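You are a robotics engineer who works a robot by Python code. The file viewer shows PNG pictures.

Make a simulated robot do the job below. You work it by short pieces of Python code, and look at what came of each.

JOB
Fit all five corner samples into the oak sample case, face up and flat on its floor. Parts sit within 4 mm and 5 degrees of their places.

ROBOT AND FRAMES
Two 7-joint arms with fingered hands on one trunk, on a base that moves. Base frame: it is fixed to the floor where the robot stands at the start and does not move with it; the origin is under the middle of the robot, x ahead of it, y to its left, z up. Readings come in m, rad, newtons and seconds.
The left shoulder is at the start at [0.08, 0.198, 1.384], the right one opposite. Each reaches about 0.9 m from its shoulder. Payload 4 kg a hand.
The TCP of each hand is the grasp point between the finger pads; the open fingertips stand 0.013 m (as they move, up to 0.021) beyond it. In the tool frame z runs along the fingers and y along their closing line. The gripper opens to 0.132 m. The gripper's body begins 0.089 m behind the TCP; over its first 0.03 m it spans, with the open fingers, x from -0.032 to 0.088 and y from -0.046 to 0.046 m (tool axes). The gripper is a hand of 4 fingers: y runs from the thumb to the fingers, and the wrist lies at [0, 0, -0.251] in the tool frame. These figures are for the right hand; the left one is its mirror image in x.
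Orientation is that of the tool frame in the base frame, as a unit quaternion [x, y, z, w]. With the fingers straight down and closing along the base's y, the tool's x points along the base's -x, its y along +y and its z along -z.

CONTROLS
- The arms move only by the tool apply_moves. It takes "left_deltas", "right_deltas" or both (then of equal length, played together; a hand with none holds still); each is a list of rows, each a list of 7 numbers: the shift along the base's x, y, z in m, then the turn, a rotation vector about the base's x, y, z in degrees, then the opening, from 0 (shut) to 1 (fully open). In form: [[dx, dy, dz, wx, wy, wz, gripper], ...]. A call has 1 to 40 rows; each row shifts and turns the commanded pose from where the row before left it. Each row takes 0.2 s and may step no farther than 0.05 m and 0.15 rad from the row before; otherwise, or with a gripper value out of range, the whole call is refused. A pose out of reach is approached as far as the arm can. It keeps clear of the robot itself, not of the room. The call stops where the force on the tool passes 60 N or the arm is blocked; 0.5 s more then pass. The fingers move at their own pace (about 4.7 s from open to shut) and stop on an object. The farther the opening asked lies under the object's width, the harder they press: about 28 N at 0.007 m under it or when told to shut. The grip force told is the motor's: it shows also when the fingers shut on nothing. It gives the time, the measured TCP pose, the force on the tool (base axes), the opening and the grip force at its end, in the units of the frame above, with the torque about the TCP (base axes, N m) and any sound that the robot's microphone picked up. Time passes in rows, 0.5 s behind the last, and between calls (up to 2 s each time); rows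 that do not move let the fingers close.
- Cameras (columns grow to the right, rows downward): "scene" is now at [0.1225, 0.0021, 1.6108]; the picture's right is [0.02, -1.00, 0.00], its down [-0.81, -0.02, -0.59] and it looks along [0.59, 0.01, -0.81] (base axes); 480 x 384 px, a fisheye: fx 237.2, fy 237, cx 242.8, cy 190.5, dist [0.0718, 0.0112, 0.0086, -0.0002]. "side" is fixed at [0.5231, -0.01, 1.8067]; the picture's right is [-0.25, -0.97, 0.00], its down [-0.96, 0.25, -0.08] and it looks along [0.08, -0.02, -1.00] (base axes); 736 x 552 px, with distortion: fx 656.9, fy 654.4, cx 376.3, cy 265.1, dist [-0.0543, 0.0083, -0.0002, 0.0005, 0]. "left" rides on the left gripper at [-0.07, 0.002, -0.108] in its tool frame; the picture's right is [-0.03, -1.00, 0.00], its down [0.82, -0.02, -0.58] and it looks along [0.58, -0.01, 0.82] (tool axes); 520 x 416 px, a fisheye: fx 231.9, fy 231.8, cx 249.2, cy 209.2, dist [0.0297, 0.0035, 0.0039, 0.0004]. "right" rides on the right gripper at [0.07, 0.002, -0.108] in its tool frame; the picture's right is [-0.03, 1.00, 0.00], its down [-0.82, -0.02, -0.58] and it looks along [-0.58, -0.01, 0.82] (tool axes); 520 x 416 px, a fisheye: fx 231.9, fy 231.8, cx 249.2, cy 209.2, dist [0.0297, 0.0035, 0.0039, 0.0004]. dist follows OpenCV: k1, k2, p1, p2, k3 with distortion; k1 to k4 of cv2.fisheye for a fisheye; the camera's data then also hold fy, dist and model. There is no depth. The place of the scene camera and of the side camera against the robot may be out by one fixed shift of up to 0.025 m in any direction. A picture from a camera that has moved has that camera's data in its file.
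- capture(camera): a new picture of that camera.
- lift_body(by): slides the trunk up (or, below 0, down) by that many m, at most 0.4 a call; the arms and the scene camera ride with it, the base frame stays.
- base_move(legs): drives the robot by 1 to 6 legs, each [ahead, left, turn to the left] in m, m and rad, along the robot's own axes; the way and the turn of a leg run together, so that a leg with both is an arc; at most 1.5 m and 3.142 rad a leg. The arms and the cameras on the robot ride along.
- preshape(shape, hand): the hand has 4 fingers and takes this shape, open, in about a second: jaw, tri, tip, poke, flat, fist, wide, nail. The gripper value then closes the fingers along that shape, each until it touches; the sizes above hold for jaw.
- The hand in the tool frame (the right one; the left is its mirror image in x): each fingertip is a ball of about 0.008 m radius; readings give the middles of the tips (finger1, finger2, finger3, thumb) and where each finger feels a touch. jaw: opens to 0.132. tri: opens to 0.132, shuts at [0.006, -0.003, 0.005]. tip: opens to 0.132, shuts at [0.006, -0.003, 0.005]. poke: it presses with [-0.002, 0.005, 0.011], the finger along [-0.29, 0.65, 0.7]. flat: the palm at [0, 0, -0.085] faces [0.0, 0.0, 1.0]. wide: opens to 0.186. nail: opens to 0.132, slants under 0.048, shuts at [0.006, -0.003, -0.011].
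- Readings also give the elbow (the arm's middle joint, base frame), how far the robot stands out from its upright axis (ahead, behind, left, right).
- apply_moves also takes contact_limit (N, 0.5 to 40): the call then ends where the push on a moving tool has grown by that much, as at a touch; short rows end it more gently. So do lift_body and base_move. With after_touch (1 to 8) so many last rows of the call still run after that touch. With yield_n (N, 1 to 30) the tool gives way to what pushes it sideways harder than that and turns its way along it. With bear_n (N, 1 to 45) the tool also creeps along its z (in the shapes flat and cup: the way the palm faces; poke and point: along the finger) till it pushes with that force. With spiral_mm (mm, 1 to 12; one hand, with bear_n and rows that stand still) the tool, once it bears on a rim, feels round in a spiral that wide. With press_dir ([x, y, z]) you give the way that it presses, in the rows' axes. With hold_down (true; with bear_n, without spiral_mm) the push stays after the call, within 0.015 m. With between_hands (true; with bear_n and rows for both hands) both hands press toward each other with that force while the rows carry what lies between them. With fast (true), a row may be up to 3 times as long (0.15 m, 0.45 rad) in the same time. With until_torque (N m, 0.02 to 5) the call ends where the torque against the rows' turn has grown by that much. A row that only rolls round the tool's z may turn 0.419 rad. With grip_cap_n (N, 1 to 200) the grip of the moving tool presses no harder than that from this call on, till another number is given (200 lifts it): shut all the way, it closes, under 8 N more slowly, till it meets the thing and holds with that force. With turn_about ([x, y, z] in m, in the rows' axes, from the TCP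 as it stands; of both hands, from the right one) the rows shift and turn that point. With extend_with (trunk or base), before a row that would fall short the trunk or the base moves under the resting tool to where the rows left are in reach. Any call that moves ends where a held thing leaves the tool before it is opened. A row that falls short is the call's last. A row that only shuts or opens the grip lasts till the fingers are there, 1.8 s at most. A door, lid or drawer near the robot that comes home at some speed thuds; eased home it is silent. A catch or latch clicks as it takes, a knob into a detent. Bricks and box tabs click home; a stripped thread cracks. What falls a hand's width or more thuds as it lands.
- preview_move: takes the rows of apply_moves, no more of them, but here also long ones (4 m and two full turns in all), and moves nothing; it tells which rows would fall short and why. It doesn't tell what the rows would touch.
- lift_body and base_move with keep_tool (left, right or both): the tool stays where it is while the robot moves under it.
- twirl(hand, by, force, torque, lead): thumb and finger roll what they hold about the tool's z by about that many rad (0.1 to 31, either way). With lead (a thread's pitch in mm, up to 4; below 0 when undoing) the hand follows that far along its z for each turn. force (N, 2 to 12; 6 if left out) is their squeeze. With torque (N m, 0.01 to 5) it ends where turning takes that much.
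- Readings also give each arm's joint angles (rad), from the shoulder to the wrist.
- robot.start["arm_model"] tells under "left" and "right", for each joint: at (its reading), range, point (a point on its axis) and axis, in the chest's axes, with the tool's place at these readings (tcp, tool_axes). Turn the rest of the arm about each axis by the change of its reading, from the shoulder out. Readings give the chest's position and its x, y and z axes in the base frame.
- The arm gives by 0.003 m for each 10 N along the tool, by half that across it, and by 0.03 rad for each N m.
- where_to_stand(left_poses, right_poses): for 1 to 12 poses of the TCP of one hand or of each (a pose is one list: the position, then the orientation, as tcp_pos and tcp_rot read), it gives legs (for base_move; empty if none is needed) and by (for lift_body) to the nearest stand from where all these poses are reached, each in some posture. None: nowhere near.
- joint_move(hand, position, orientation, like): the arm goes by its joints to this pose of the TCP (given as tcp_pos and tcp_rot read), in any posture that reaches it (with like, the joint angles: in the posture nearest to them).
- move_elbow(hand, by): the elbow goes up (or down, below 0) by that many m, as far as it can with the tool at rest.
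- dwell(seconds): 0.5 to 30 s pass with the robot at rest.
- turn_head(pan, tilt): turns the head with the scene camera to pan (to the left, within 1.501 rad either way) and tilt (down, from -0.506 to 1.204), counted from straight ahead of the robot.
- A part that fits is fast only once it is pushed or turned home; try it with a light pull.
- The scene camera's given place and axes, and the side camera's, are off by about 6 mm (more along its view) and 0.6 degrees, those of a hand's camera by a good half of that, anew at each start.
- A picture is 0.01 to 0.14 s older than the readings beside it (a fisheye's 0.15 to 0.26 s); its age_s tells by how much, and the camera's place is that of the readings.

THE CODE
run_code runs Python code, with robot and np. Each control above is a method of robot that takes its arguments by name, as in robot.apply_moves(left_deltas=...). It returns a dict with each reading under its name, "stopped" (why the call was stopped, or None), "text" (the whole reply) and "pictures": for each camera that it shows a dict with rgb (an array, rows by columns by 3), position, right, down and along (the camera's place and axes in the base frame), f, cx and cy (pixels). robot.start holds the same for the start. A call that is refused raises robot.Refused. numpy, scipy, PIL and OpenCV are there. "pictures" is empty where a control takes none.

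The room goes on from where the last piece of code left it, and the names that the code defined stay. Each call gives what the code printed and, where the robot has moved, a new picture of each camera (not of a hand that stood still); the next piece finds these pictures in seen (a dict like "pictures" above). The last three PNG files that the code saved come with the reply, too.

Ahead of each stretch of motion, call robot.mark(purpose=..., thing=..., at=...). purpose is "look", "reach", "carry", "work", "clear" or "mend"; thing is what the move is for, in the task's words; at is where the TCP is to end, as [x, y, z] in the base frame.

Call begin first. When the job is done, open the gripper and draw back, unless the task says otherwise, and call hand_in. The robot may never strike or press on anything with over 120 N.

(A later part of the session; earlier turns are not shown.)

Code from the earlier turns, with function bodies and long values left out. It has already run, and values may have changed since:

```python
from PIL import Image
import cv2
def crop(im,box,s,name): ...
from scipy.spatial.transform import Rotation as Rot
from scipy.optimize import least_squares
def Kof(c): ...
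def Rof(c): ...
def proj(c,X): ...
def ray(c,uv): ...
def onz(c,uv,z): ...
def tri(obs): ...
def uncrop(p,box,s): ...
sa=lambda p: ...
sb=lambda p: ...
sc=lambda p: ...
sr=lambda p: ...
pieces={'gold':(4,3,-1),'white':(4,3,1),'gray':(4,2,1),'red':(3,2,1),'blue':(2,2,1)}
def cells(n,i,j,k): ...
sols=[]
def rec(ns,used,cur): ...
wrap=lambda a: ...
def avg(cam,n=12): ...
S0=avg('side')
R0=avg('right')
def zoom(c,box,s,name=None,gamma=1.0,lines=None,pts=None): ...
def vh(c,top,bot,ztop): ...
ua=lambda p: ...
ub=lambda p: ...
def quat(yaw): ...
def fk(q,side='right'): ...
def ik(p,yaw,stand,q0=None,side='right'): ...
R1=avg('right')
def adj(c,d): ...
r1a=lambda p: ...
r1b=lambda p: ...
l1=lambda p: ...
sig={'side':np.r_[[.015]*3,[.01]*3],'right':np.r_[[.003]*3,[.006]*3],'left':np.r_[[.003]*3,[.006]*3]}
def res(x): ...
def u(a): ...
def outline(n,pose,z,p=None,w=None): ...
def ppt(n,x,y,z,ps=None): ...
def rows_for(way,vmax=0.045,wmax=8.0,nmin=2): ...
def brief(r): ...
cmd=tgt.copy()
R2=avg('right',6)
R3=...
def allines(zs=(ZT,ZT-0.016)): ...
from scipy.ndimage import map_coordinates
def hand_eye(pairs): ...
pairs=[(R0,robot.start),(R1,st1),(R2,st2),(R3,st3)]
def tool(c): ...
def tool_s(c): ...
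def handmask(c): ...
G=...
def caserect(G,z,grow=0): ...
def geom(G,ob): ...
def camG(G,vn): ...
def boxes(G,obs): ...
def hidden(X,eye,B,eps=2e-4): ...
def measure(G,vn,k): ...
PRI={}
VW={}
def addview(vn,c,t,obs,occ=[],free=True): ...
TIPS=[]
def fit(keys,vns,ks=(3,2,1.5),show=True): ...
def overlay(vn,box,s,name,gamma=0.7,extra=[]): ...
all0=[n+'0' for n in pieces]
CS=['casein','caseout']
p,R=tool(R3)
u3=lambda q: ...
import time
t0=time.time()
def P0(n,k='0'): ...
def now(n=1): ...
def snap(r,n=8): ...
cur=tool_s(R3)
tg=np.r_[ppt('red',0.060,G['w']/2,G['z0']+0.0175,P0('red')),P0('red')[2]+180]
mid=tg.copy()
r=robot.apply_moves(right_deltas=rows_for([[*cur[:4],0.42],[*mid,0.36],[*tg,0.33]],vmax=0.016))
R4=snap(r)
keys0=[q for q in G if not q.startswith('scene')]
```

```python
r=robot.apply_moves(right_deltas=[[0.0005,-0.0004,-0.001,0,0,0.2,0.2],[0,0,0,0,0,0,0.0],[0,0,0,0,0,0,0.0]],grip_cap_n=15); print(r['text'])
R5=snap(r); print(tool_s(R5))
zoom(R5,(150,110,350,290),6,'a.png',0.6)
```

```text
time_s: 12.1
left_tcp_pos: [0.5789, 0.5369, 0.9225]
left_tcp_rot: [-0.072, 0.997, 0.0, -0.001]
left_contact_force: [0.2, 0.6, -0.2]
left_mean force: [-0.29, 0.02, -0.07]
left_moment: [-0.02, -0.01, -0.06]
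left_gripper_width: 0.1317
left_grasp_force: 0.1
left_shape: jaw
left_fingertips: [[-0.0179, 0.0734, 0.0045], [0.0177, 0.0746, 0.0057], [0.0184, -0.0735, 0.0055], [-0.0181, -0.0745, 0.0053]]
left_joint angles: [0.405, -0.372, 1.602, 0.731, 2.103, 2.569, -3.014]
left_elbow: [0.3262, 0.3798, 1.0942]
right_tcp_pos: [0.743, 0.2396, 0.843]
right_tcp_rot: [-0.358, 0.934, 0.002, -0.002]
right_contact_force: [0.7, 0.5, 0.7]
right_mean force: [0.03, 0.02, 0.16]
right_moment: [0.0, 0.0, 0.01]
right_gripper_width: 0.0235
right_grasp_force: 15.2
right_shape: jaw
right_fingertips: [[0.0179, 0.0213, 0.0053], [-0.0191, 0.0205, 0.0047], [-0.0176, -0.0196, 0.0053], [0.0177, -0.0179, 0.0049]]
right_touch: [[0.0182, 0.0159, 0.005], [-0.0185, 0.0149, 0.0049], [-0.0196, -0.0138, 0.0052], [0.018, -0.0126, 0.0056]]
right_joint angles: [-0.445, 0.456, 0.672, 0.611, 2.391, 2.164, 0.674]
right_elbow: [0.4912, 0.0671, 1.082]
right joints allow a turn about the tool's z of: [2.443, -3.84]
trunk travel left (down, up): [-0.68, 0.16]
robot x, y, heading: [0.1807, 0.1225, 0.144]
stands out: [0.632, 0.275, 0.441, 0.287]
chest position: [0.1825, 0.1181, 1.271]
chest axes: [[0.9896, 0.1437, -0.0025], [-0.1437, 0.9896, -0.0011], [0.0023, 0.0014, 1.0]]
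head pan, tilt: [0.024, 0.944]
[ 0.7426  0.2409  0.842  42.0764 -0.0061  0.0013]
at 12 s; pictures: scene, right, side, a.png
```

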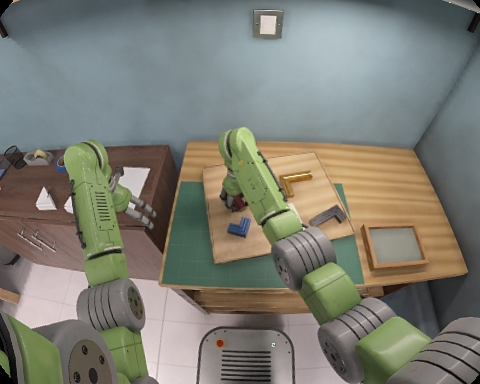

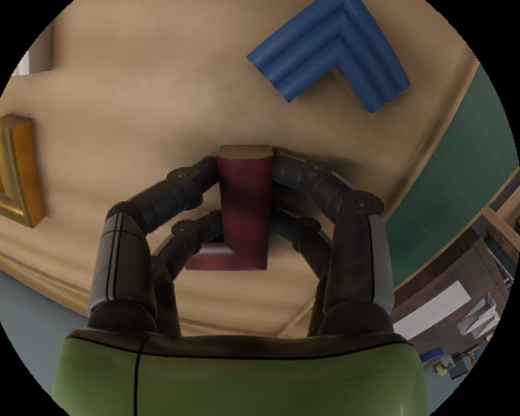

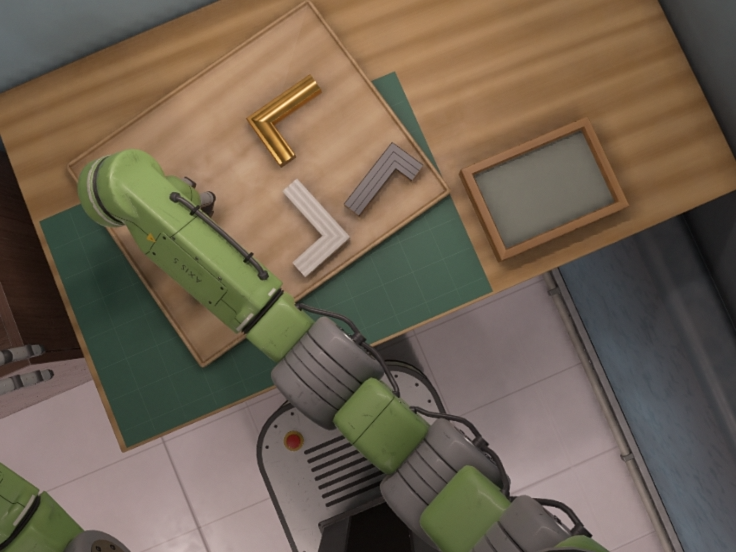

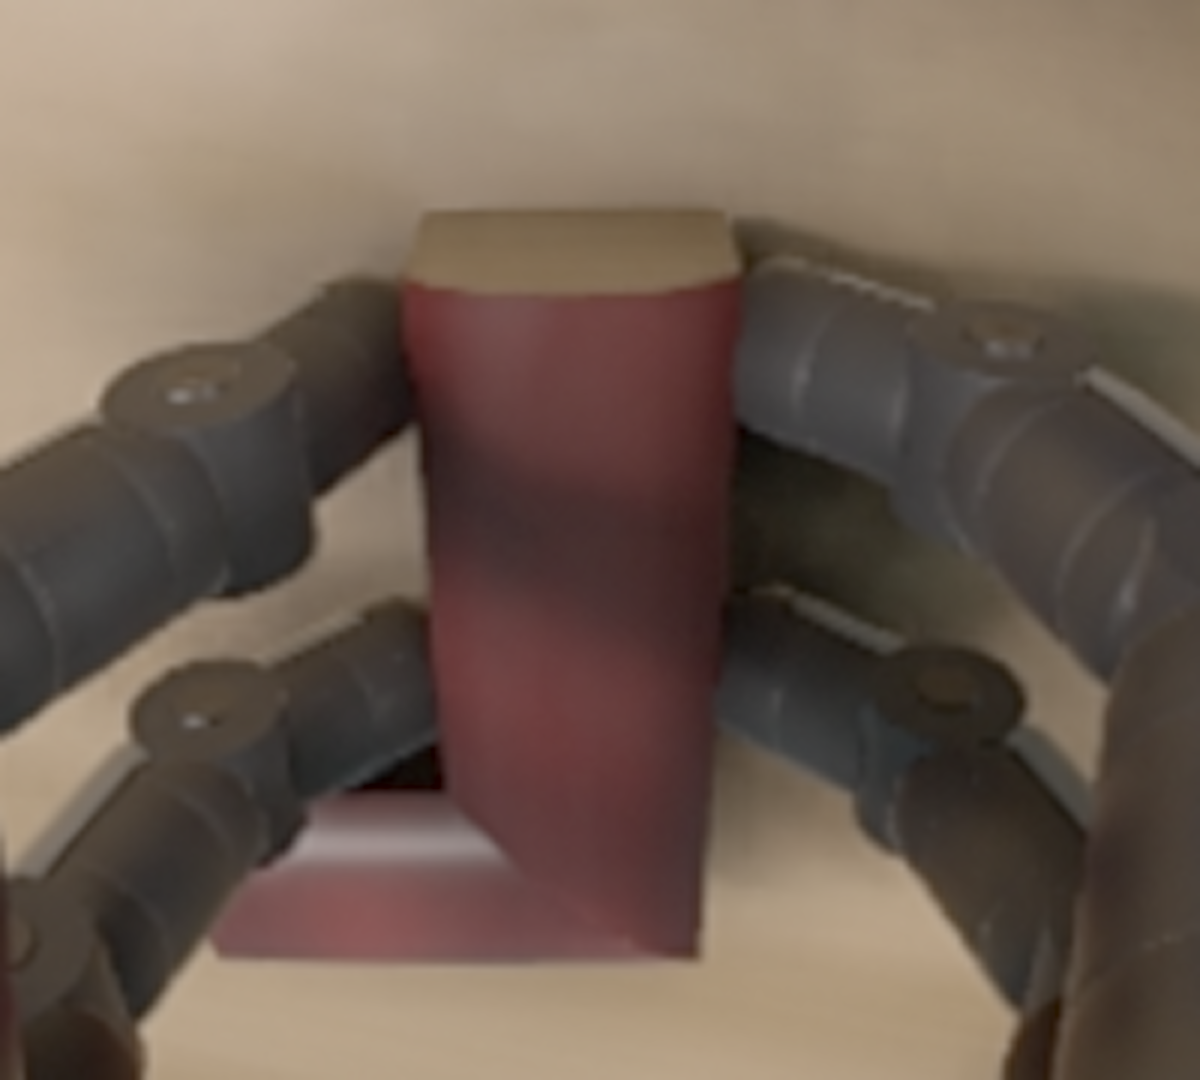

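```python
SOL=sols[1]
OFF={'gold':(0.0012,-0.0012),'white':(-0.0012,0.0012),'red':(0.0005,-0.0004),'blue':(0.0008,0.0004),'gray':(-0.0003,0)}
def goal(n,off=None):
    i,j,k=SOL[n]; off=OFF[n] if off is None else off; a=wrap(G['ca']+90*k)
    c=np.array([G['cx'],G['cy'],0])+u(G['ca'])*((i-1.5)*G['p']+off[0])+u(G['ca']+90)*((j-2.5)*G['p']+off[1])
    o=c-(u(a)+u(a+90*pieces[n][2]))*G['w']/2; return [o[0],o[1],a]
def go(way,grip=None,vmax=0.045,**kw):
    R_=rows_for(way,vmax=vmax)
    if grip is not None:
        for q in R_: q[6]=grip
    t=robot.preview_move(right_deltas=R_)['text']
    if 'short' in t: raise RuntimeError(t)
    r=robot.apply_moves(right_deltas=R_,**kw); print(len(R_),'rows'); brief(r); return r
cur=tool_s(R5); gl=goal('red'); tg=np.r_[ppt('red',0.0605,G['w']/2,G['zf']+0.0165,gl),gl[2]+180]; print(gl,tg)
robot.mark(purpose="carry",thing="red corner sample",at=tg[:3].tolist())
way=[[*cur[:4],0],[cur[0],cur[1]-0.004,0.885,cur[3],0],[0.73,0.12,0.915,cur[3]+12,0],[tg[0]+0.01,tg[1]+0.09,0.91,tg[3]-8,0],[tg[0],tg[1],tg[2]+0.025,tg[3],0]]
r=go(way,0.0); R6=snap(r); print(tool_s(R6))
for a,v in zip('xya',gl): G['redH_'+a]=v
G['redH_z']=G['zf']+0.025
addview('R6',R6,'right',CS+['redH'])
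overlay('R6',(60,20,440,330),4,'a.png')
```

```text
[np.float64(0.659433456270813), np.float64(-0.2600323784067063), np.float64(-80.99343353787441)] [ 0.6831 -0.3175  0.8559 99.0066]
17 rows
{'stopped': None, 'time_s': 16.6, 'right_tcp_pos': [0.6848, -0.3184, 0.8818], 'right_tcp_rot': [0.759, -0.651, -0.001, 0.0], 'right_contact_force': [0.3, 0.1, -0.3], 'right_moment': [0.01, 0.0, -0.01], 'right_gripper_width': 0.0235, 'right_grasp_force': 14.9, 'right_fingertips': [[0.0179, 0.0213, 0.0053], [-0.0191, 0.0205, 0.0047], [-0.0176, -0.0196, 0.0053], [0.0177, -0.0179, 0.0049]], 'right_touch': [[0.0187, 0.0168, 0.0057], [-0.0178, 0.0152, 0.0052], [-0.0192, -0.0145, 0.0055], [0.0184, -0.0131, 0.0048]], 'right_joint angles': [0.712, -0.047, 1.365, 0.515, 2.295, 2.311, -1.566], 'chest position': [0.1833, 0.117, 1.2648]}
head pan, tilt: [0.024, 0.944]
[ 0.6831 -0.3176  0.8815 98.6788  0.002  -0.0005]
at 17 s; pictures: scene, right, side, a.png
```

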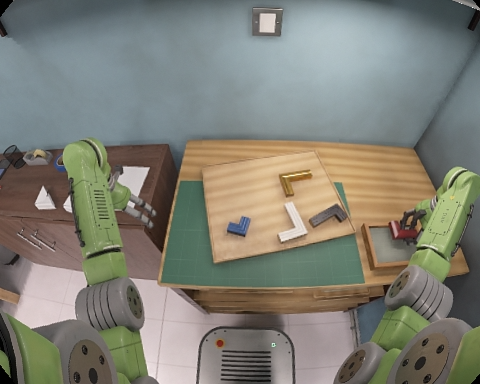

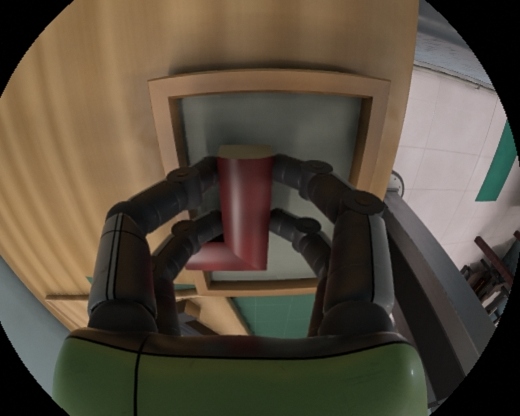

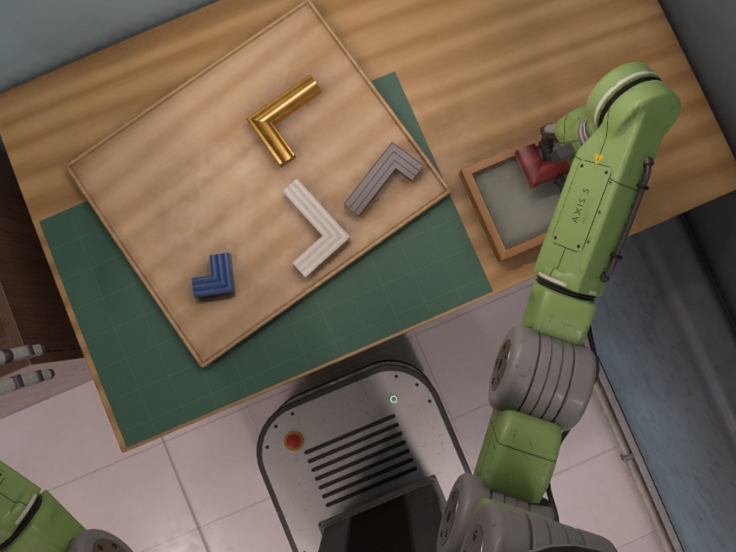

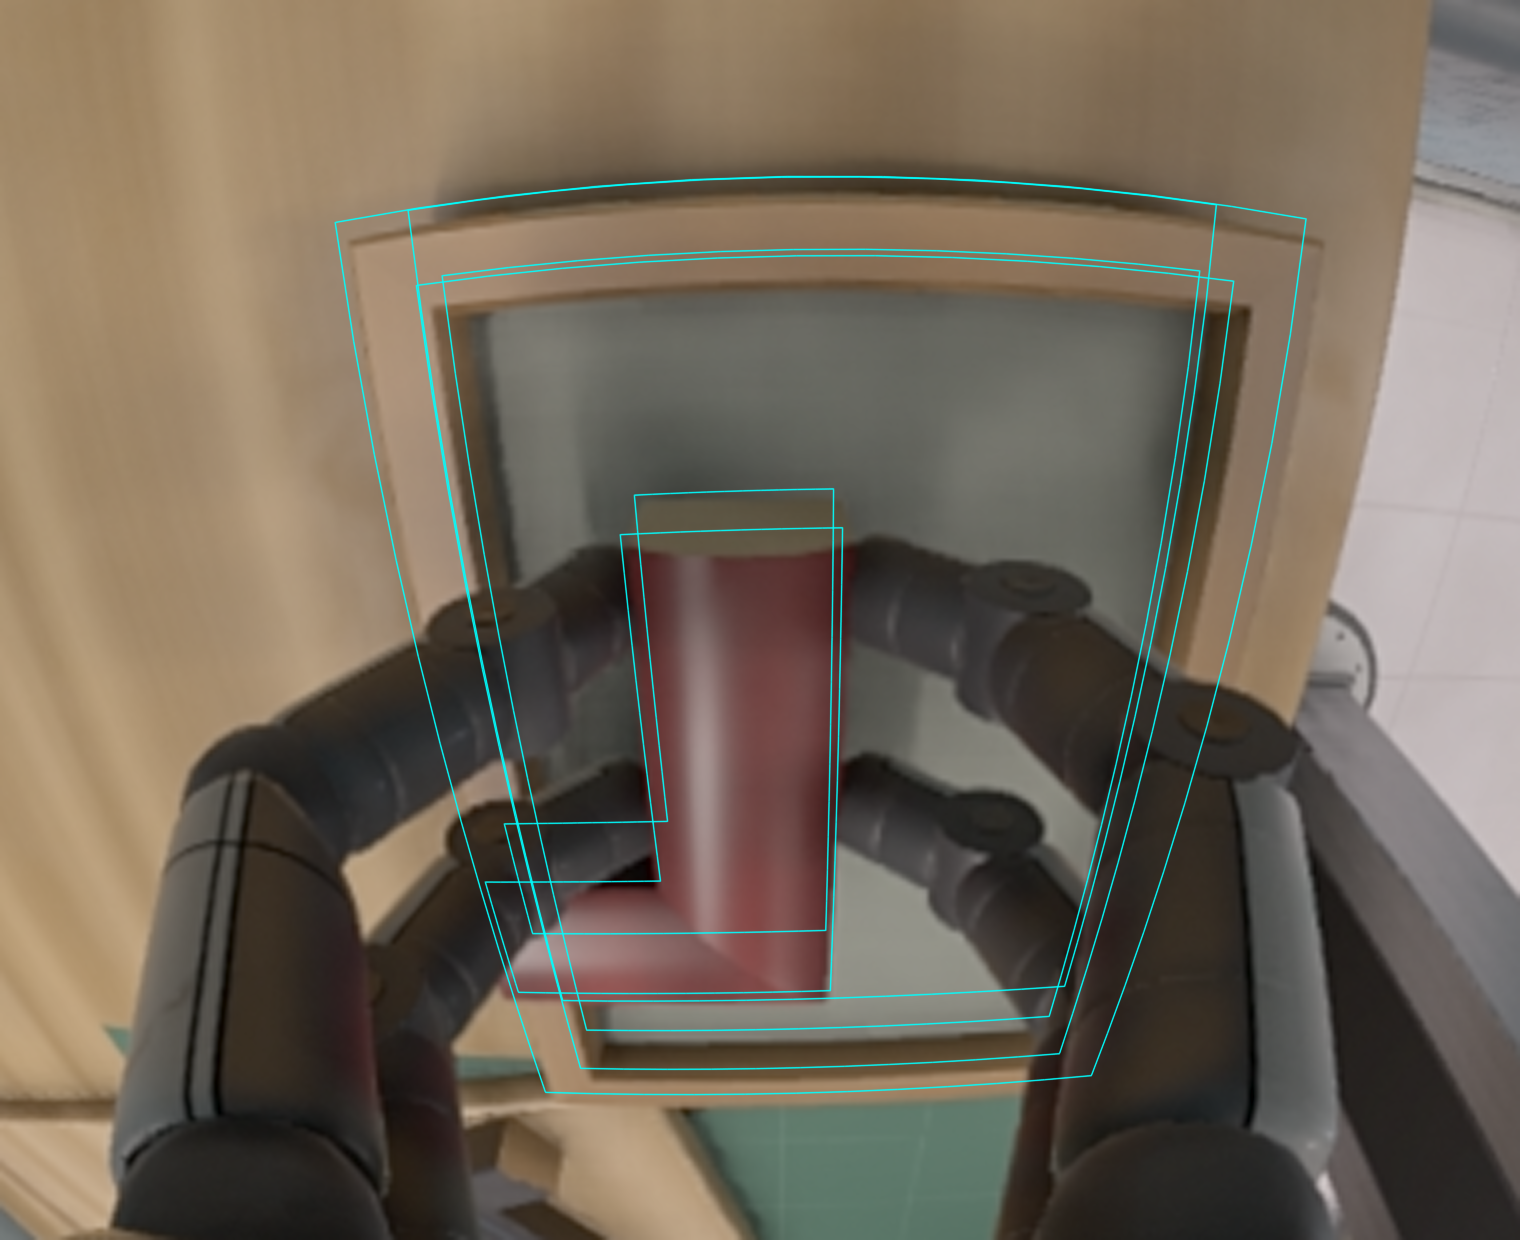

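```python
S6=avg('side',8); C6=avg('scene',8)
def loosen(vn,t=0.002,rr=0.003):
    for i in range(6): PRI[f'{vn}_{i}']=(0,t if i<3 else rr)
vk=lambda vn:[f'{vn}_{i}' for i in range(6)]
for vn in VW:
    if vn+'_0' in G: loosen(vn,0.001,0.003)
loosen('R6',0.003)
VW['R6']['obs']=CS; VW['R6']['occ']=['redH']
z6=lambda q:uncrop(q,(60,20),4)
def seed(vn,X,uv):
    def f(x):
        H=dict(G); H.update(zip(vk(vn),x)); return np.r_[(proj(camG(H,vn),X)-uv).ravel(),x[:3]/0.005,x[3:]/0.003]
    G.update(zip(vk(vn),least_squares(f,np.zeros(6)).x))
T=caserect(G,G['zr']); seed('R6',T[[1,0,2]],np.array([z6(q) for q in[(431,308),(1251,308),(592,1078)]]))
fit(vk('R6'),['R6'],ks=(2,1.5),show=False)
def ctool(vn):
    """tool pose in the model's frame, as this view shows it"""
    c=adj(VW[vn]['c'],np.array([G[q] for q in vk(vn)])); return tool_s(c)
dlt=ctool('R6')-tool_s(R6); print(dlt)
G['redH_x']+=dlt[0];G['redH_y']+=dlt[1];G['redH_z']+=dlt[2]
VW['R6']['obs']=CS+['redH']; VW['R6']['occ']=[]
fit(['redH_'+a for a in 'xyaz'],['R6'],ks=(4,2))
keys0=[q for q in G if not q.startswith('scene')]
lab,d=fit(keys0,list(VW),ks=(2,1.5))
for vn in VW:
    if vn+'_0' in G: print(vn,ctool(vn)-tool_s(VW[vn]['c']))
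print('goal',np.array(goal('red')),'is',np.array(P0('red','H')),G['redH_z']-G['zf'])
overlay('R6',(120,50,420,310),5,'a.png')
addview('S6',S6,'side',[],CS+['redH']); overlay('S6',(450,110,640,270),7,'b.png'); del VW['S6']
```

```text
[ 0.0033 -0.003  -0.0015  0.0827  0.0004  0.0007]
n 507 median abs 0.152
{'redH_x': (0.6634, 0.0002), 'redH_y': (-0.2622, 0.0003), 'redH_a': (-82.2161, 0.2338), 'redH_z': (0.8652, 0.0003)}
n 3553 median abs 0.122
{'p': (0.0303, 0.0001), 'w': (0.0287, 0.0001), 'z0': (0.8265, 0.0013), 'cx': (0.6606, 0.0014), 'cy': (-0.2884, 0.0012), 'ca': (8.8133, 0.1521), 'ci': (0.1248, 0.0004), 'cj': (0.1848, 0.0006), 'ct': (0.0114, 0.0001), 'zr': (0.8538, 0.0014), 'zf': (0.8408, 0.0015), 'ztab': (0.821, 0.0016), 'h_gold': (0.0192, 0.0002), 'gold0_x': (0.8771, 0.0011), 'gold0_y': (0.119, 0.0009), 'gold0_a': (-68.7868, 0.1947), 'h_white': (0.0181, 0.0003), 'white0_x': (0.6619, 0.0009), 'white0_y': (0.0101, 0.0007), 'white0_a': (27.6239, 0.2116), 'h_gray': (0.0179, 0.0005), 'gray0_x': (0.7868, 0.0012), 'gray0_y': (-0.0861, 0.001), 'gray0_a': (128.2289, 0.2816), 'h_red': (0.0155, 0.0003), 'red0_x': (0.7787, 0.001), 'red0_y': (0.2911, 0.0009), 'red0_a': (-138.3606, 0.1942), 'h_blue': (0.0187, 0.0005), 'blue0_x': (0.6262, 0.0008), 'blue0_y': (0.1975, 0.0007), 'blue0_a': (-6.5242, 0.2022), 'side0': (-0.0119, 0.0037), 'right0': (0.0029, 0.0005), 'side1': (-0.0097, 0.0041), 'right1': (0.0002, 0.0004), 'side2': (-0.004, 0.0022), 'right2': (-0.0026, 0.0011), 'side3': (0.0023, 0.0041), 'right3': (-0.0006, 0.0017), 'side4': (-0.0027, 0.0036), 'right4': (0.0021, 0.0019), 'side5': (-0.0021, 0.0024), 'right5': (0.0007, 0.0023), 'redH_x': (0.6612, 0.0013), 'redH_y': (-0.2615, 0.0013), 'redH_a': (-82.4142, 0.2829), 'redH_z': (0.8669, 0.0016)}
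R0 [0.0007 0.0004 0.     0.0569 0.0001 0.0009]
R1 [-0.0015 -0.0004 -0.0003 -0.1298 -0.0005 -0.0008]
R2 [ 0.0004  0.0011 -0.0001  0.0297  0.0002  0.0008]
R3 [ 0.0002  0.0003 -0.0003  0.0333  0.0003 -0.0003]
R4 [-0.0001 -0.0012  0.0005  0.0066 -0.0009 -0.0008]
R6 [ 0.0011 -0.002  -0.0005 -0.0082 -0.0001  0.0007]
goal [  0.6573  -0.2594 -81.1867] is [  0.6612  -0.2615 -82.4142] 0.02612980004754384
at 17 s; pictures: a.png, b.png
```

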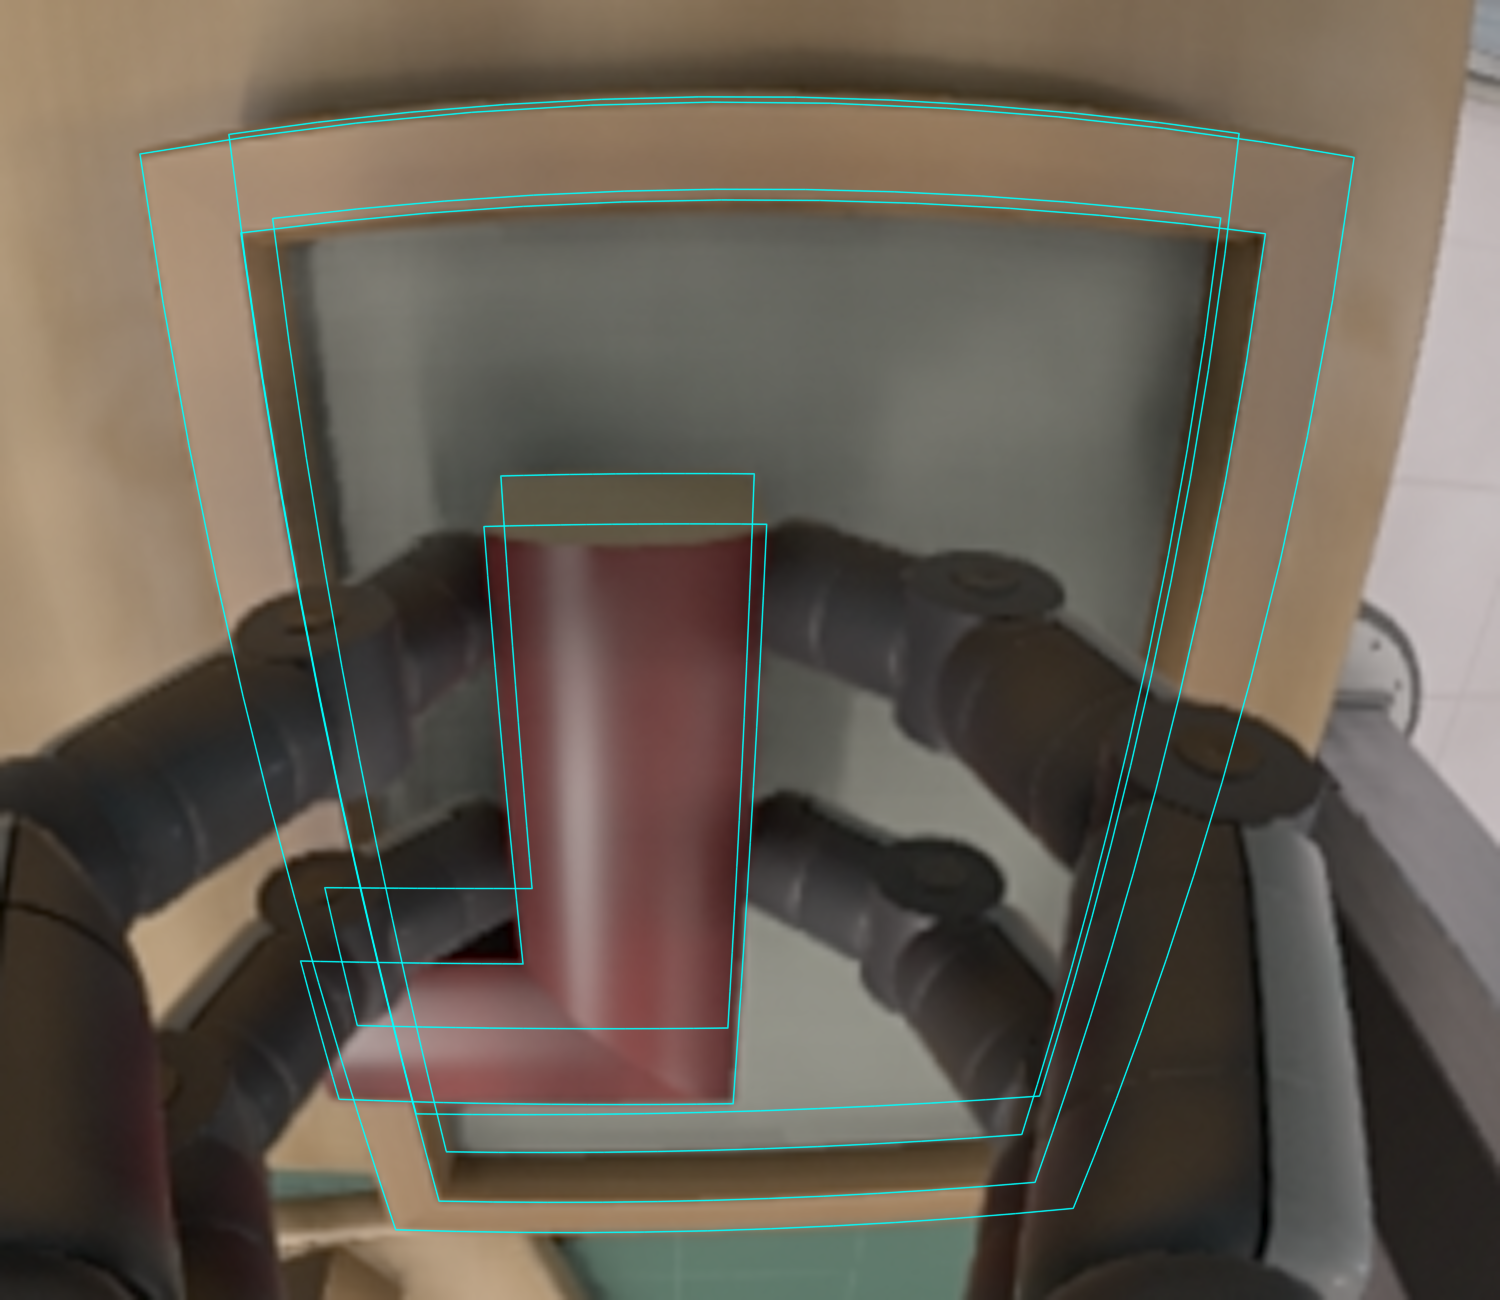

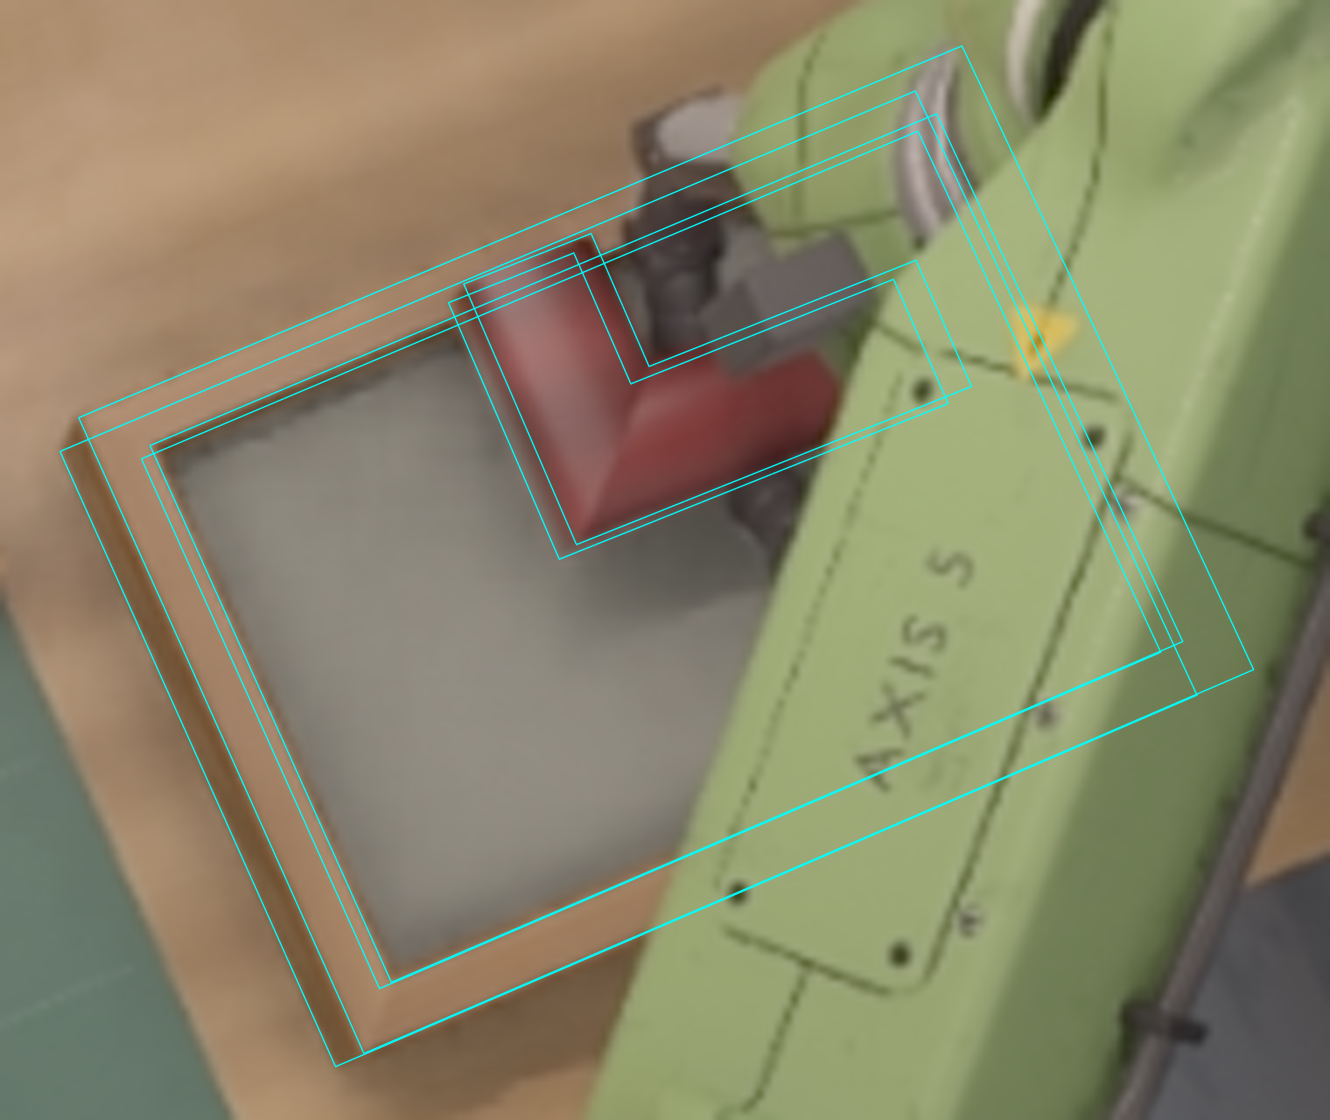

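```python
a=zoom(R6,(145,65,215,135),10,None,0.6); b=zoom(R6,(330,65,400,135),10,None,0.6); c=zoom(R6,(180,255,250,305),10,None,0.6); d_=zoom(R6,(235,60,305,110),10,None,0.6)
Image.fromarray(np.vstack([np.hstack([a,b]),np.hstack([c,d_])])).save('a.png')
def rectify(c,z,res=0.0002,ext=(0.085,0.115),gamma=0.7):
    ii=np.arange(ext[0],-ext[0],-res); jj=np.arange(ext[1],-ext[1],-res); I,J=np.meshgrid(ii,jj,indexing='ij')
    X=np.array([G['cx'],G['cy'],z])+I.reshape(-1,1)*u(G['ca'])+J.reshape(-1,1)*u(G['ca']+90); uv=proj(c,X).astype(np.float32).reshape(*I.shape,2)
    im=cv2.remap(c['f32'],uv[...,0],uv[...,1],cv2.INTER_CUBIC); return np.ascontiguousarray((255*np.clip(im/255,0,1)**gamma).astype(np.uint8))
Image.fromarray(rectify(camG(G,'S0'),G['zr'])).save('b.png')
def prof(vn,axis,sg,span,z):
    c=camG(G,vn); t=np.arange(-0.010,0.016,0.0005); half=G['ci']/2 if axis==0 else G['cj']/2; o=[]
    for x in t:
        s_=np.linspace(*span,30)[:,None]; X=np.array([G['cx'],G['cy'],z])+sg*(half+x)*u(G['ca']+90*axis)+s_*u(G['ca']+90*(1-axis)); uv=proj(c,X)
        o.append([map_coordinates(c['f32'][...,k],[uv[:,1],uv[:,0]],order=1).mean() for k in(0,2)])
    e=(c['position']-[G['cx'],G['cy'],z]); print(vn,axis,sg,'slope',round((half-sg*e@u(G['ca']+90*axis))/e[2],3)); print(' '.join(f'{x*1e3:.1f}:{a:.0f}/{b:.0f}' for x,(a,b) in zip(t,o) if x<0.004))
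prof('R6',1,-1,(-0.03,0.03),G['zr']); prof('R6',0,-1,(-0.08,-0.04),G['zr']); prof('R6',0,1,(-0.08,-0.05),G['zr'])
```

```text
R6 1 -1 slope -0.106
-10.0:72/65 -9.5:72/65 -9.0:72/65 -8.5:72/65 -8.0:71/64 -7.5:71/64 -7.0:71/64 -6.5:70/63 -6.0:69/62 -5.5:68/61 -5.0:67/60 -4.5:65/58 -4.0:64/57 -3.5:63/56 -3.0:63/55 -2.5:63/52 -2.0:65/48 -1.5:68/41 -1.0:70/35 -0.5:76/34 0.0:88/43 0.5:101/53 1.0:105/56 1.5:106/56 2.0:106/56 2.5:106/56 3.0:106/56 3.5:106/56
R6 0 -1 slope 0.549
-10.0:44/39 -9.5:43/37 -9.0:42/36 -8.5:42/34 -8.0:40/29 -7.5:35/22 -7.0:33/16 -6.5:34/14 -6.0:37/14 -5.5:39/16 -5.0:41/17 -4.5:44/18 -4.0:46/19 -3.5:48/20 -3.0:49/21 -2.5:51/22 -2.0:51/22 -1.5:52/22 -1.0:54/22 -0.5:62/28 0.0:79/43 0.5:97/58 1.0:106/65 1.5:108/65 2.0:107/64 2.5:107/64 3.0:107/64 3.5:107/64
R6 0 1 slope 0.351
-10.0:75/66 -9.5:74/65 -9.0:70/62 -8.5:63/56 -8.0:52/45 -7.5:40/34 -7.0:32/27 -6.5:31/24 -6.0:33/24 -5.5:37/24 -5.0:41/24 -4.5:44/24 -4.0:46/23 -3.5:48/23 -3.0:49/24 -2.5:51/25 -2.0:53/27 -1.5:55/28 -1.0:57/28 -0.5:65/34 0.0:86/50 0.5:114/75 1.0:132/88 1.5:136/90 2.0:136/89 2.5:136/89 3.0:136/89 3.5:137/89
at 17 s; pictures: a.png, b.png
```

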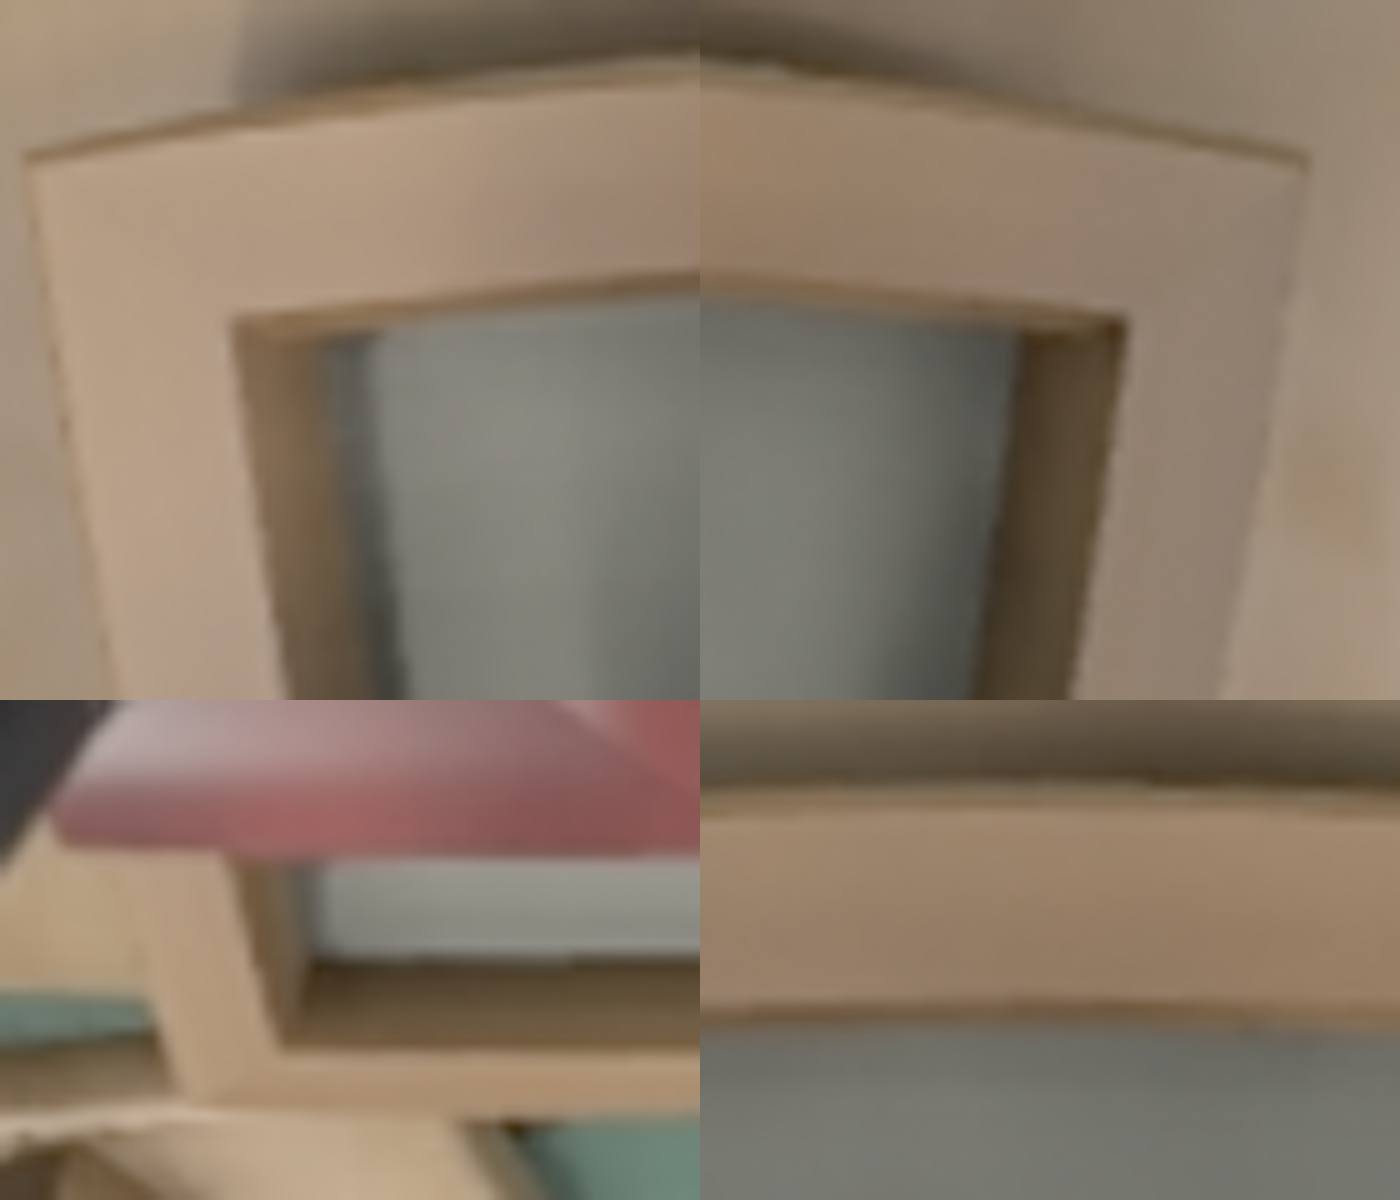

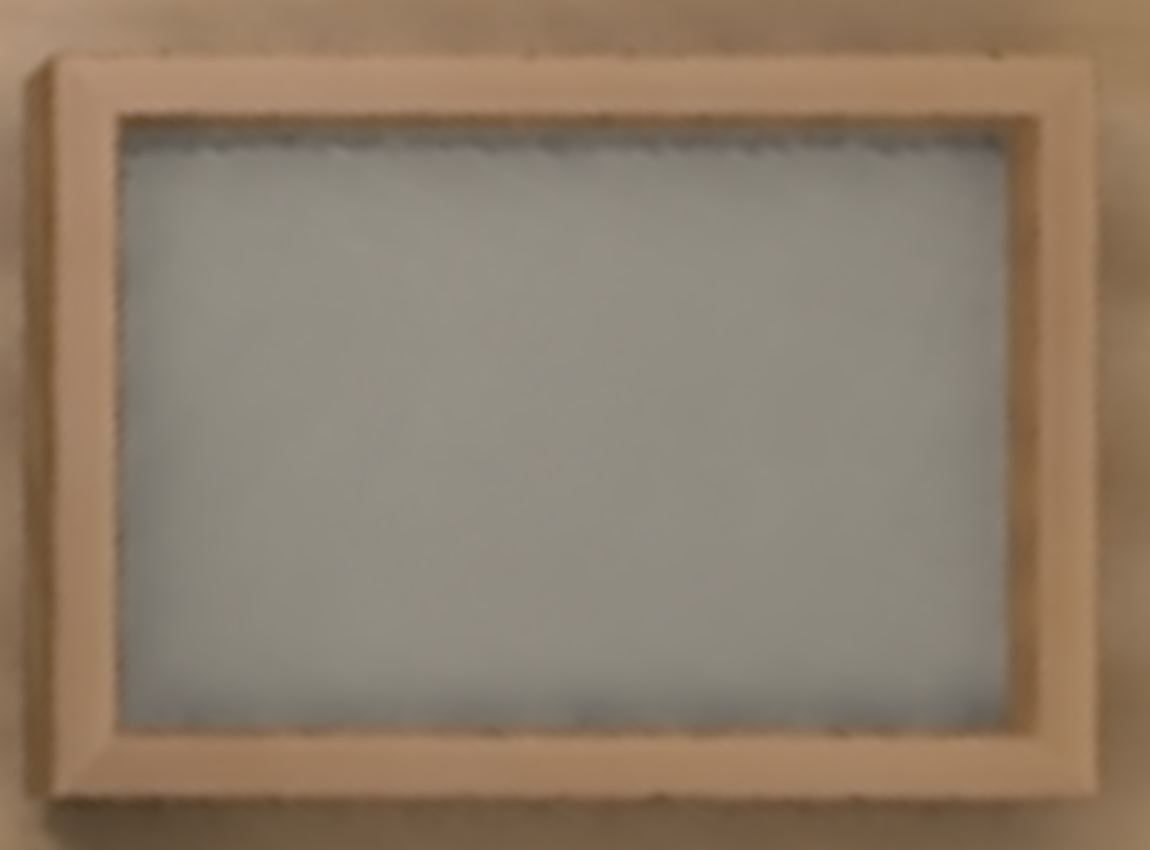

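```python
G['ch']=0.0015; PRI['ch']=(0.0015,0.0001)
_geom=geom
def geom(G,ob):
    if ob=='casein': return caserect(G,G['zr']),caserect(G,G['zf'],-G['ch']),-1
    if ob=='caseout': return caserect(G,G['zr'],G['ct']),caserect(G,G['ztab'],G['ct']+0.0007),1
    return _geom(G,ob)
def handmask(c):
    m=np.zeros(c['rgb'].shape[:2],np.uint8); h=c.get('hand',c)
    if 'tips' in h:
        p,R=tool(h); cc=adj(c,np.array([G[c.get('kind','right')+str(i)] for i in range(6)]))
        for t in h['tips']:
            sg=np.sign(t[1]); x=np.sign(t[0])*0.018; k=np.array([x,sg*(0.046+0.36*abs(t[1])),-0.032]); b=np.array([x,sg*0.035,-0.085])
            for A,B,r0,r1 in[(t,k,0.0095,0.017),(k,b,0.017,0.018)]:
                for f in np.linspace(0,1,14):
                    X=p+R@(A+(B-A)*f); uv=proj(cc,X)[0]; rad=(r0+(r1-r0)*min(1,f*2))/np.linalg.norm(X-c['position'])*c['f']+3
                    cv2.circle(m,(int(round(uv[0])),int(round(uv[1]))),int(rad),1,-1)
        if h is c: m[322:]=1
        else:
            f=c['f32']; gm=((f[...,1]>f[...,0]+6)&(f[...,1]>f[...,2]+25)).astype(np.uint8); m|=cv2.dilate(cv2.morphologyEx(gm,cv2.MORPH_CLOSE,np.ones((9,9),np.uint8)),np.ones((7,7),np.uint8))
    if c['model']=='fisheye':
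        yy,xx=np.mgrid[:m.shape[0],:m.shape[1]]; m[np.hypot(xx-c['cx'],yy-c['cy'])>262]=1
    for poly in c.get('block',[]): cv2.fillPoly(m,[np.array(poly,np.int32)],1)
    m[:4]=1;m[-4:]=1;m[:,:4]=1;m[:,-4:]=1
    return m
S6['hand']=R6; S6['kind']='side'; addview('S6',S6,'side',CS+['redH'])
for a,v in zip('xya',P0('red')): G['redG_'+a]=v
_g2=geom
def geom(G,ob):
    if ob[-1]=='G': H=dict(G); H[ob+'_z']=G['z0']; return _g2(H,ob)
    return _g2(G,ob)
addview('R5',R5,'right',['redG','blue0','gold0','white0']); loosen('R5',0.001)
fit(vk('R5')+['redG_x','redG_y','redG_a'],['R5'],ks=(4,2),show=False)
keys0=[q for q in G if not q.startswith('scene')]
lab,d=fit(keys0,list(VW),ks=(1.5,1.25))
OFF={'gold':(0.0004,-0.0004),'white':(-0.0004,0.0004),'red':(0.0002,-0.0001),'blue':(0.0002,0.0001),'gray':(0,0)}
def report(n,k,cell=None):
    """offsets (mm, case axes) of the sample's three ends from their nominal places"""
    ps=P0(n,k); gl=goal(n,(0,0)); L,S,c=pieces[n]; w=G['w']; o={}
    for nm,(x,y) in dict(corner=(w/2,w/2),long=((L-1)*G['p']+w,w/2),short=(w/2,(S-1)*G['p']+w)).items():
        d=ppt(n,x,y,0,ps)-ppt(n,x,y,0,gl); o[nm]=(round(float(d@u(G['ca']))*1e3,2),round(float(d@u(G['ca']+90))*1e3,2))
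    print(n+k,o,'angle',round(float(wrap(ps[2]-gl[2])),2),'over floor',round(float(G.get(n+k+'_z',G['zf'])-G['zf'])*1e3,1))
report('red','H')
def resid(lab,d,vns):
    i=0
    for l in lab:
        if l[0] in vns: print(l,np.median(d[i:i+l[4]]).round(2),end='; ')
        i+=l[4]
    print()
resid(lab,d,['R6','S6'])
print('tcp over sample bottom: at grip',ctool('R5')[2]-G['z0'],'now',ctool('R6')[2]-G['redH_z'])
def corr(n,k,vn):
    """hand shift and turn that bring the held sample to its goal"""
    ps=P0(n,k); gl=goal(n); t=ctool(vn); da=wrap(gl[2]-ps[2]); Rz=Rot.from_euler('z',da,degrees=True).as_matrix()[:2,:2]
    new=np.array(gl[:2])+Rz@(t[:2]-ps[:2]); return np.r_[new-t[:2],G['zf']-G[n+k+'_z'],da]
print(corr('red','H','R6'))
```

```text
n 4163 median abs 0.114
{'p': (0.0303, 0.0001), 'w': (0.0288, 0.0001), 'z0': (0.826, 0.0013), 'cx': (0.6601, 0.0013), 'cy': (-0.2879, 0.0012), 'ca': (8.8163, 0.144), 'ci': (0.1245, 0.0004), 'cj': (0.1841, 0.0006), 'ct': (0.0114, 0.0001), 'zr': (0.8535, 0.0014), 'zf': (0.8417, 0.0014), 'ztab': (0.8219, 0.0015), 'h_gold': (0.0194, 0.0001), 'gold0_x': (0.8772, 0.0011), 'gold0_y': (0.1193, 0.0008), 'gold0_a': (-68.8241, 0.1841), 'h_white': (0.0183, 0.0003), 'white0_x': (0.6617, 0.0009), 'white0_y': (0.0102, 0.0007), 'white0_a': (27.6557, 0.2076), 'h_gray': (0.0178, 0.0005), 'gray0_x': (0.7867, 0.0011), 'gray0_y': (-0.0861, 0.001), 'gray0_a': (128.1889, 0.2789), 'h_red': (0.0157, 0.0003), 'red0_x': (0.7788, 0.0009), 'red0_y': (0.2917, 0.0008), 'red0_a': (-138.4084, 0.189), 'h_blue': (0.0188, 0.0004), 'blue0_x': (0.626, 0.0007), 'blue0_y': (0.198, 0.0007), 'blue0_a': (-6.5555, 0.1835), 'side0': (-0.0054, 0.0031), 'right0': (0.0029, 0.0004), 'side1': (-0.0105, 0.0038), 'right1': (0.0004, 0.0004), 'side2': (-0.0037, 0.0022), 'right2': (-0.0024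, 0.0011), 'side3': (0.0011, 0.0038), 'right3': (0.0003, 0.0016), 'side4': (-0.0095, 0.003), 'right4': (0.0023, 0.0019), 'side5': (-0.002, 0.0023), 'right5': (0.0014, 0.0022), 'redH_x': (0.6606, 0.0013), 'redH_y': (-0.2601, 0.0012), 'redH_a': (-82.3975, 0.2773), 'redH_z': (0.8655, 0.0015), 'ch': (0.0015, 0.0001), 'redG_x': (0.7795, 0.0009), 'redG_y': (0.2916, 0.0009), 'redG_a': (-138.9074, 0.3499)}
redH {'corner': (3.61, -2.55), 'long': (2.02, -2.53), 'short': (3.6, -3.5)} angle -1.21 over floor 23.8
('R6', 'casein', 0, 0, 99) -0.04; ('R6', 'casein', 1, 0, 33) -0.24; ('R6', 'casein', 2, 0, 52) 0.08; ('R6', 'casein', 2, 1, 51) 0.01; ('R6', 'casein', 3, 0, 22) -0.07; ('R6', 'casein', 3, 1, 22) 0.42; ('R6', 'caseout', 0, 0, 21) 0.5; ('R6', 'caseout', 1, 0, 38) 0.16; ('R6', 'caseout', 2, 0, 56) -0.0; ('R6', 'caseout', 3, 0, 29) -0.19; ('R6', 'redH', 0, 0, 36) -0.05; ('R6', 'redH', 1, 1, 11) -0.08; ('R6', 'redH', 2, 0, 4) -0.13; ('R6', 'redH', 5, 0, 29) -0.05; ('S6', 'casein', 2, 0, 41) 0.01; ('S6', 'casein', 3, 0, 20) 0.05; ('S6', 'caseout', 1, 0, 26) 0.06; ('S6', 'caseout', 2, 0, 49) -0.06; ('S6', 'caseout', 2, 1, 48) 0.04; ('S6', 'caseout', 3, 1, 2) 0.28; ('S6', 'redH', 4, 0, 6) -0.22; ('S6', 'redH', 5, 0, 8) -0.47; ('S6', 'redH', 5, 1, 2) 1.28; 
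tcp over sample bottom: at grip 0.015877192218527125 now 0.015013717361962664
[-0.0028  0.0021 -0.0238  1.2138]
at 17 s; pictures: none, as the robot has not moved
```

```python
cr=corr('red','H','R6'); cr[1]+=0.0002
robot.mark(purpose="carry",thing="red corner sample",at=(tool_s(R6)[:3]+cr[:3]).tolist())
rows=[[cr[0]*.6,cr[1]*.6,-0.002,0,0,cr[3]*.6,0],[cr[0]*.4,cr[1]*.4,-0.003,0,0,cr[3]*.4,0]]+[[0,0,-0.003,0,0,0,0]]*5+[[0,0,-0.001,0,0,0,0]]*8
r=robot.apply_moves(right_deltas=[[float(x) for x in q] for q in rows],contact_limit=2.5); brief(r)
R7=snap(r); S7=avg('side',8); print(tool_s(R7)-tool_s(R6))
def newheld(n,k,vn,c,s_,prevk,prevvn,others=[],show=True):
    d=tool_s(c)-tool_s(VW[prevvn]['c']); t=ctool(prevvn); ps=P0(n,prevk); Rz=Rot.from_euler('z',d[3],degrees=True).as_matrix()[:2,:2]
    xy=t[:2]+d[:2]+Rz@(np.array(ps[:2])-t[:2])
    G[n+k+'_x'],G[n+k+'_y'],G[n+k+'_a'],G[n+k+'_z']=xy[0],xy[1],ps[2]+wrap(d[3]),G.get(n+prevk+'_z',G['z0'])+d[2]
    addview('R'+vn,c,'right',CS+[n+k]+others); loosen('R'+vn,0.002)
    s_['hand']=c; s_['kind']='side'; addview('S'+vn,s_,'side',CS+[n+k]+others)
newheld('red','J','7',R7,S7,'H','R6')
for a,b in zip(vk('R7'),vk('R6')): G[a]=G[b]
lab,d=fit(vk('R7')+['redJ_'+a for a in 'xyaz'],['R7','S7'],ks=(3,1.5,1.25)); report('red','J'); resid(lab,d,['R7','S7'])
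overlay('R7',(120,50,420,310),4,'a.png'); overlay('S7',(450,110,640,270),6,'b.png')
```

```text
{'stopped': "stopped in row 14 (right hand): the force on the tool changed by as much as was asked; the commanded pose now lies on the row's line, as far along as the tool got", 'time_s': 20.0, 'right_tcp_pos': [0.6825, -0.3153, 0.8577], 'right_tcp_rot': [0.767, -0.642, 0.0, 0.001], 'right_contact_force': [-0.3, 0.3, 0.8], 'right_moment': [-0.02, -0.04, 0.01], 'right_gripper_width': 0.0235, 'right_grasp_force': 15.3, 'right_fingertips': [[0.0177, 0.0207, 0.0052], [-0.0191, 0.0205, 0.0047], [-0.0176, -0.0196, 0.0053], [0.0177, -0.0179, 0.0049]], 'right_touch': [[0.0183, 0.0146, 0.0052], [-0.0184, 0.0159, 0.0047], [-0.0189, -0.0143, 0.0044], [0.0175, -0.0131, 0.0051]], 'right_joint angles': [0.71, -0.07, 1.318, 0.546, 2.335, 2.248, -1.552], 'chest position': [0.1832, 0.1171, 1.2648]}
stopped in row 14 (right hand): the force on the tool changed by as much as was asked; the commanded pose now lies on the row's line, as far along as the tool got
[-0.0035  0.0026 -0.0234  1.4565 -0.0026 -0.0012]
n 710 median abs 0.097
{'redJ_x': (0.6565, 0.0002), 'redJ_y': (-0.2583, 0.0002), 'redJ_a': (-80.6053, 0.2675), 'redJ_z': (0.8424, 0.0003)}
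redJ {'corner': (0.36, 0.38), 'long': (1.12, 0.38), 'short': (0.36, 0.83)} angle 0.58 over floor 0.7
('R7', 'casein', 0, 0, 117) -0.04; ('R7', 'casein', 1, 0, 47) -0.26; ('R7', 'casein', 2, 0, 51) 0.04; ('R7', 'casein', 2, 1, 49) -0.0; ('R7', 'casein', 3, 0, 23) -0.06; ('R7', 'caseout', 0, 0, 29) 0.58; ('R7', 'caseout', 1, 0, 27) 0.26; ('R7', 'caseout', 2, 0, 54) 0.0; ('R7', 'caseout', 3, 0, 22) -0.06; ('R7', 'redJ', 0, 0, 24) -0.0; ('R7', 'redJ', 1, 1, 23) 0.06; ('R7', 'redJ', 2, 0, 7) -0.16; ('R7', 'redJ', 5, 0, 34) 0.01; ('S7', 'casein', 2, 0, 40) 0.01; ('S7', 'casein', 3, 0, 18) 0.05; ('S7', 'caseout', 1, 0, 34) 0.03; ('S7', 'caseout', 2, 0, 49) -0.07; ('S7', 'caseout', 2, 1, 48) 0.04; ('S7', 'caseout', 3, 1, 2) 0.19; ('S7', 'redJ', 5, 0, 3) -1.12; ('S7', 'redJ', 5, 1, 9) 1.11;
at 20 s; pictures: scene, right, side, a.png, b.png
```

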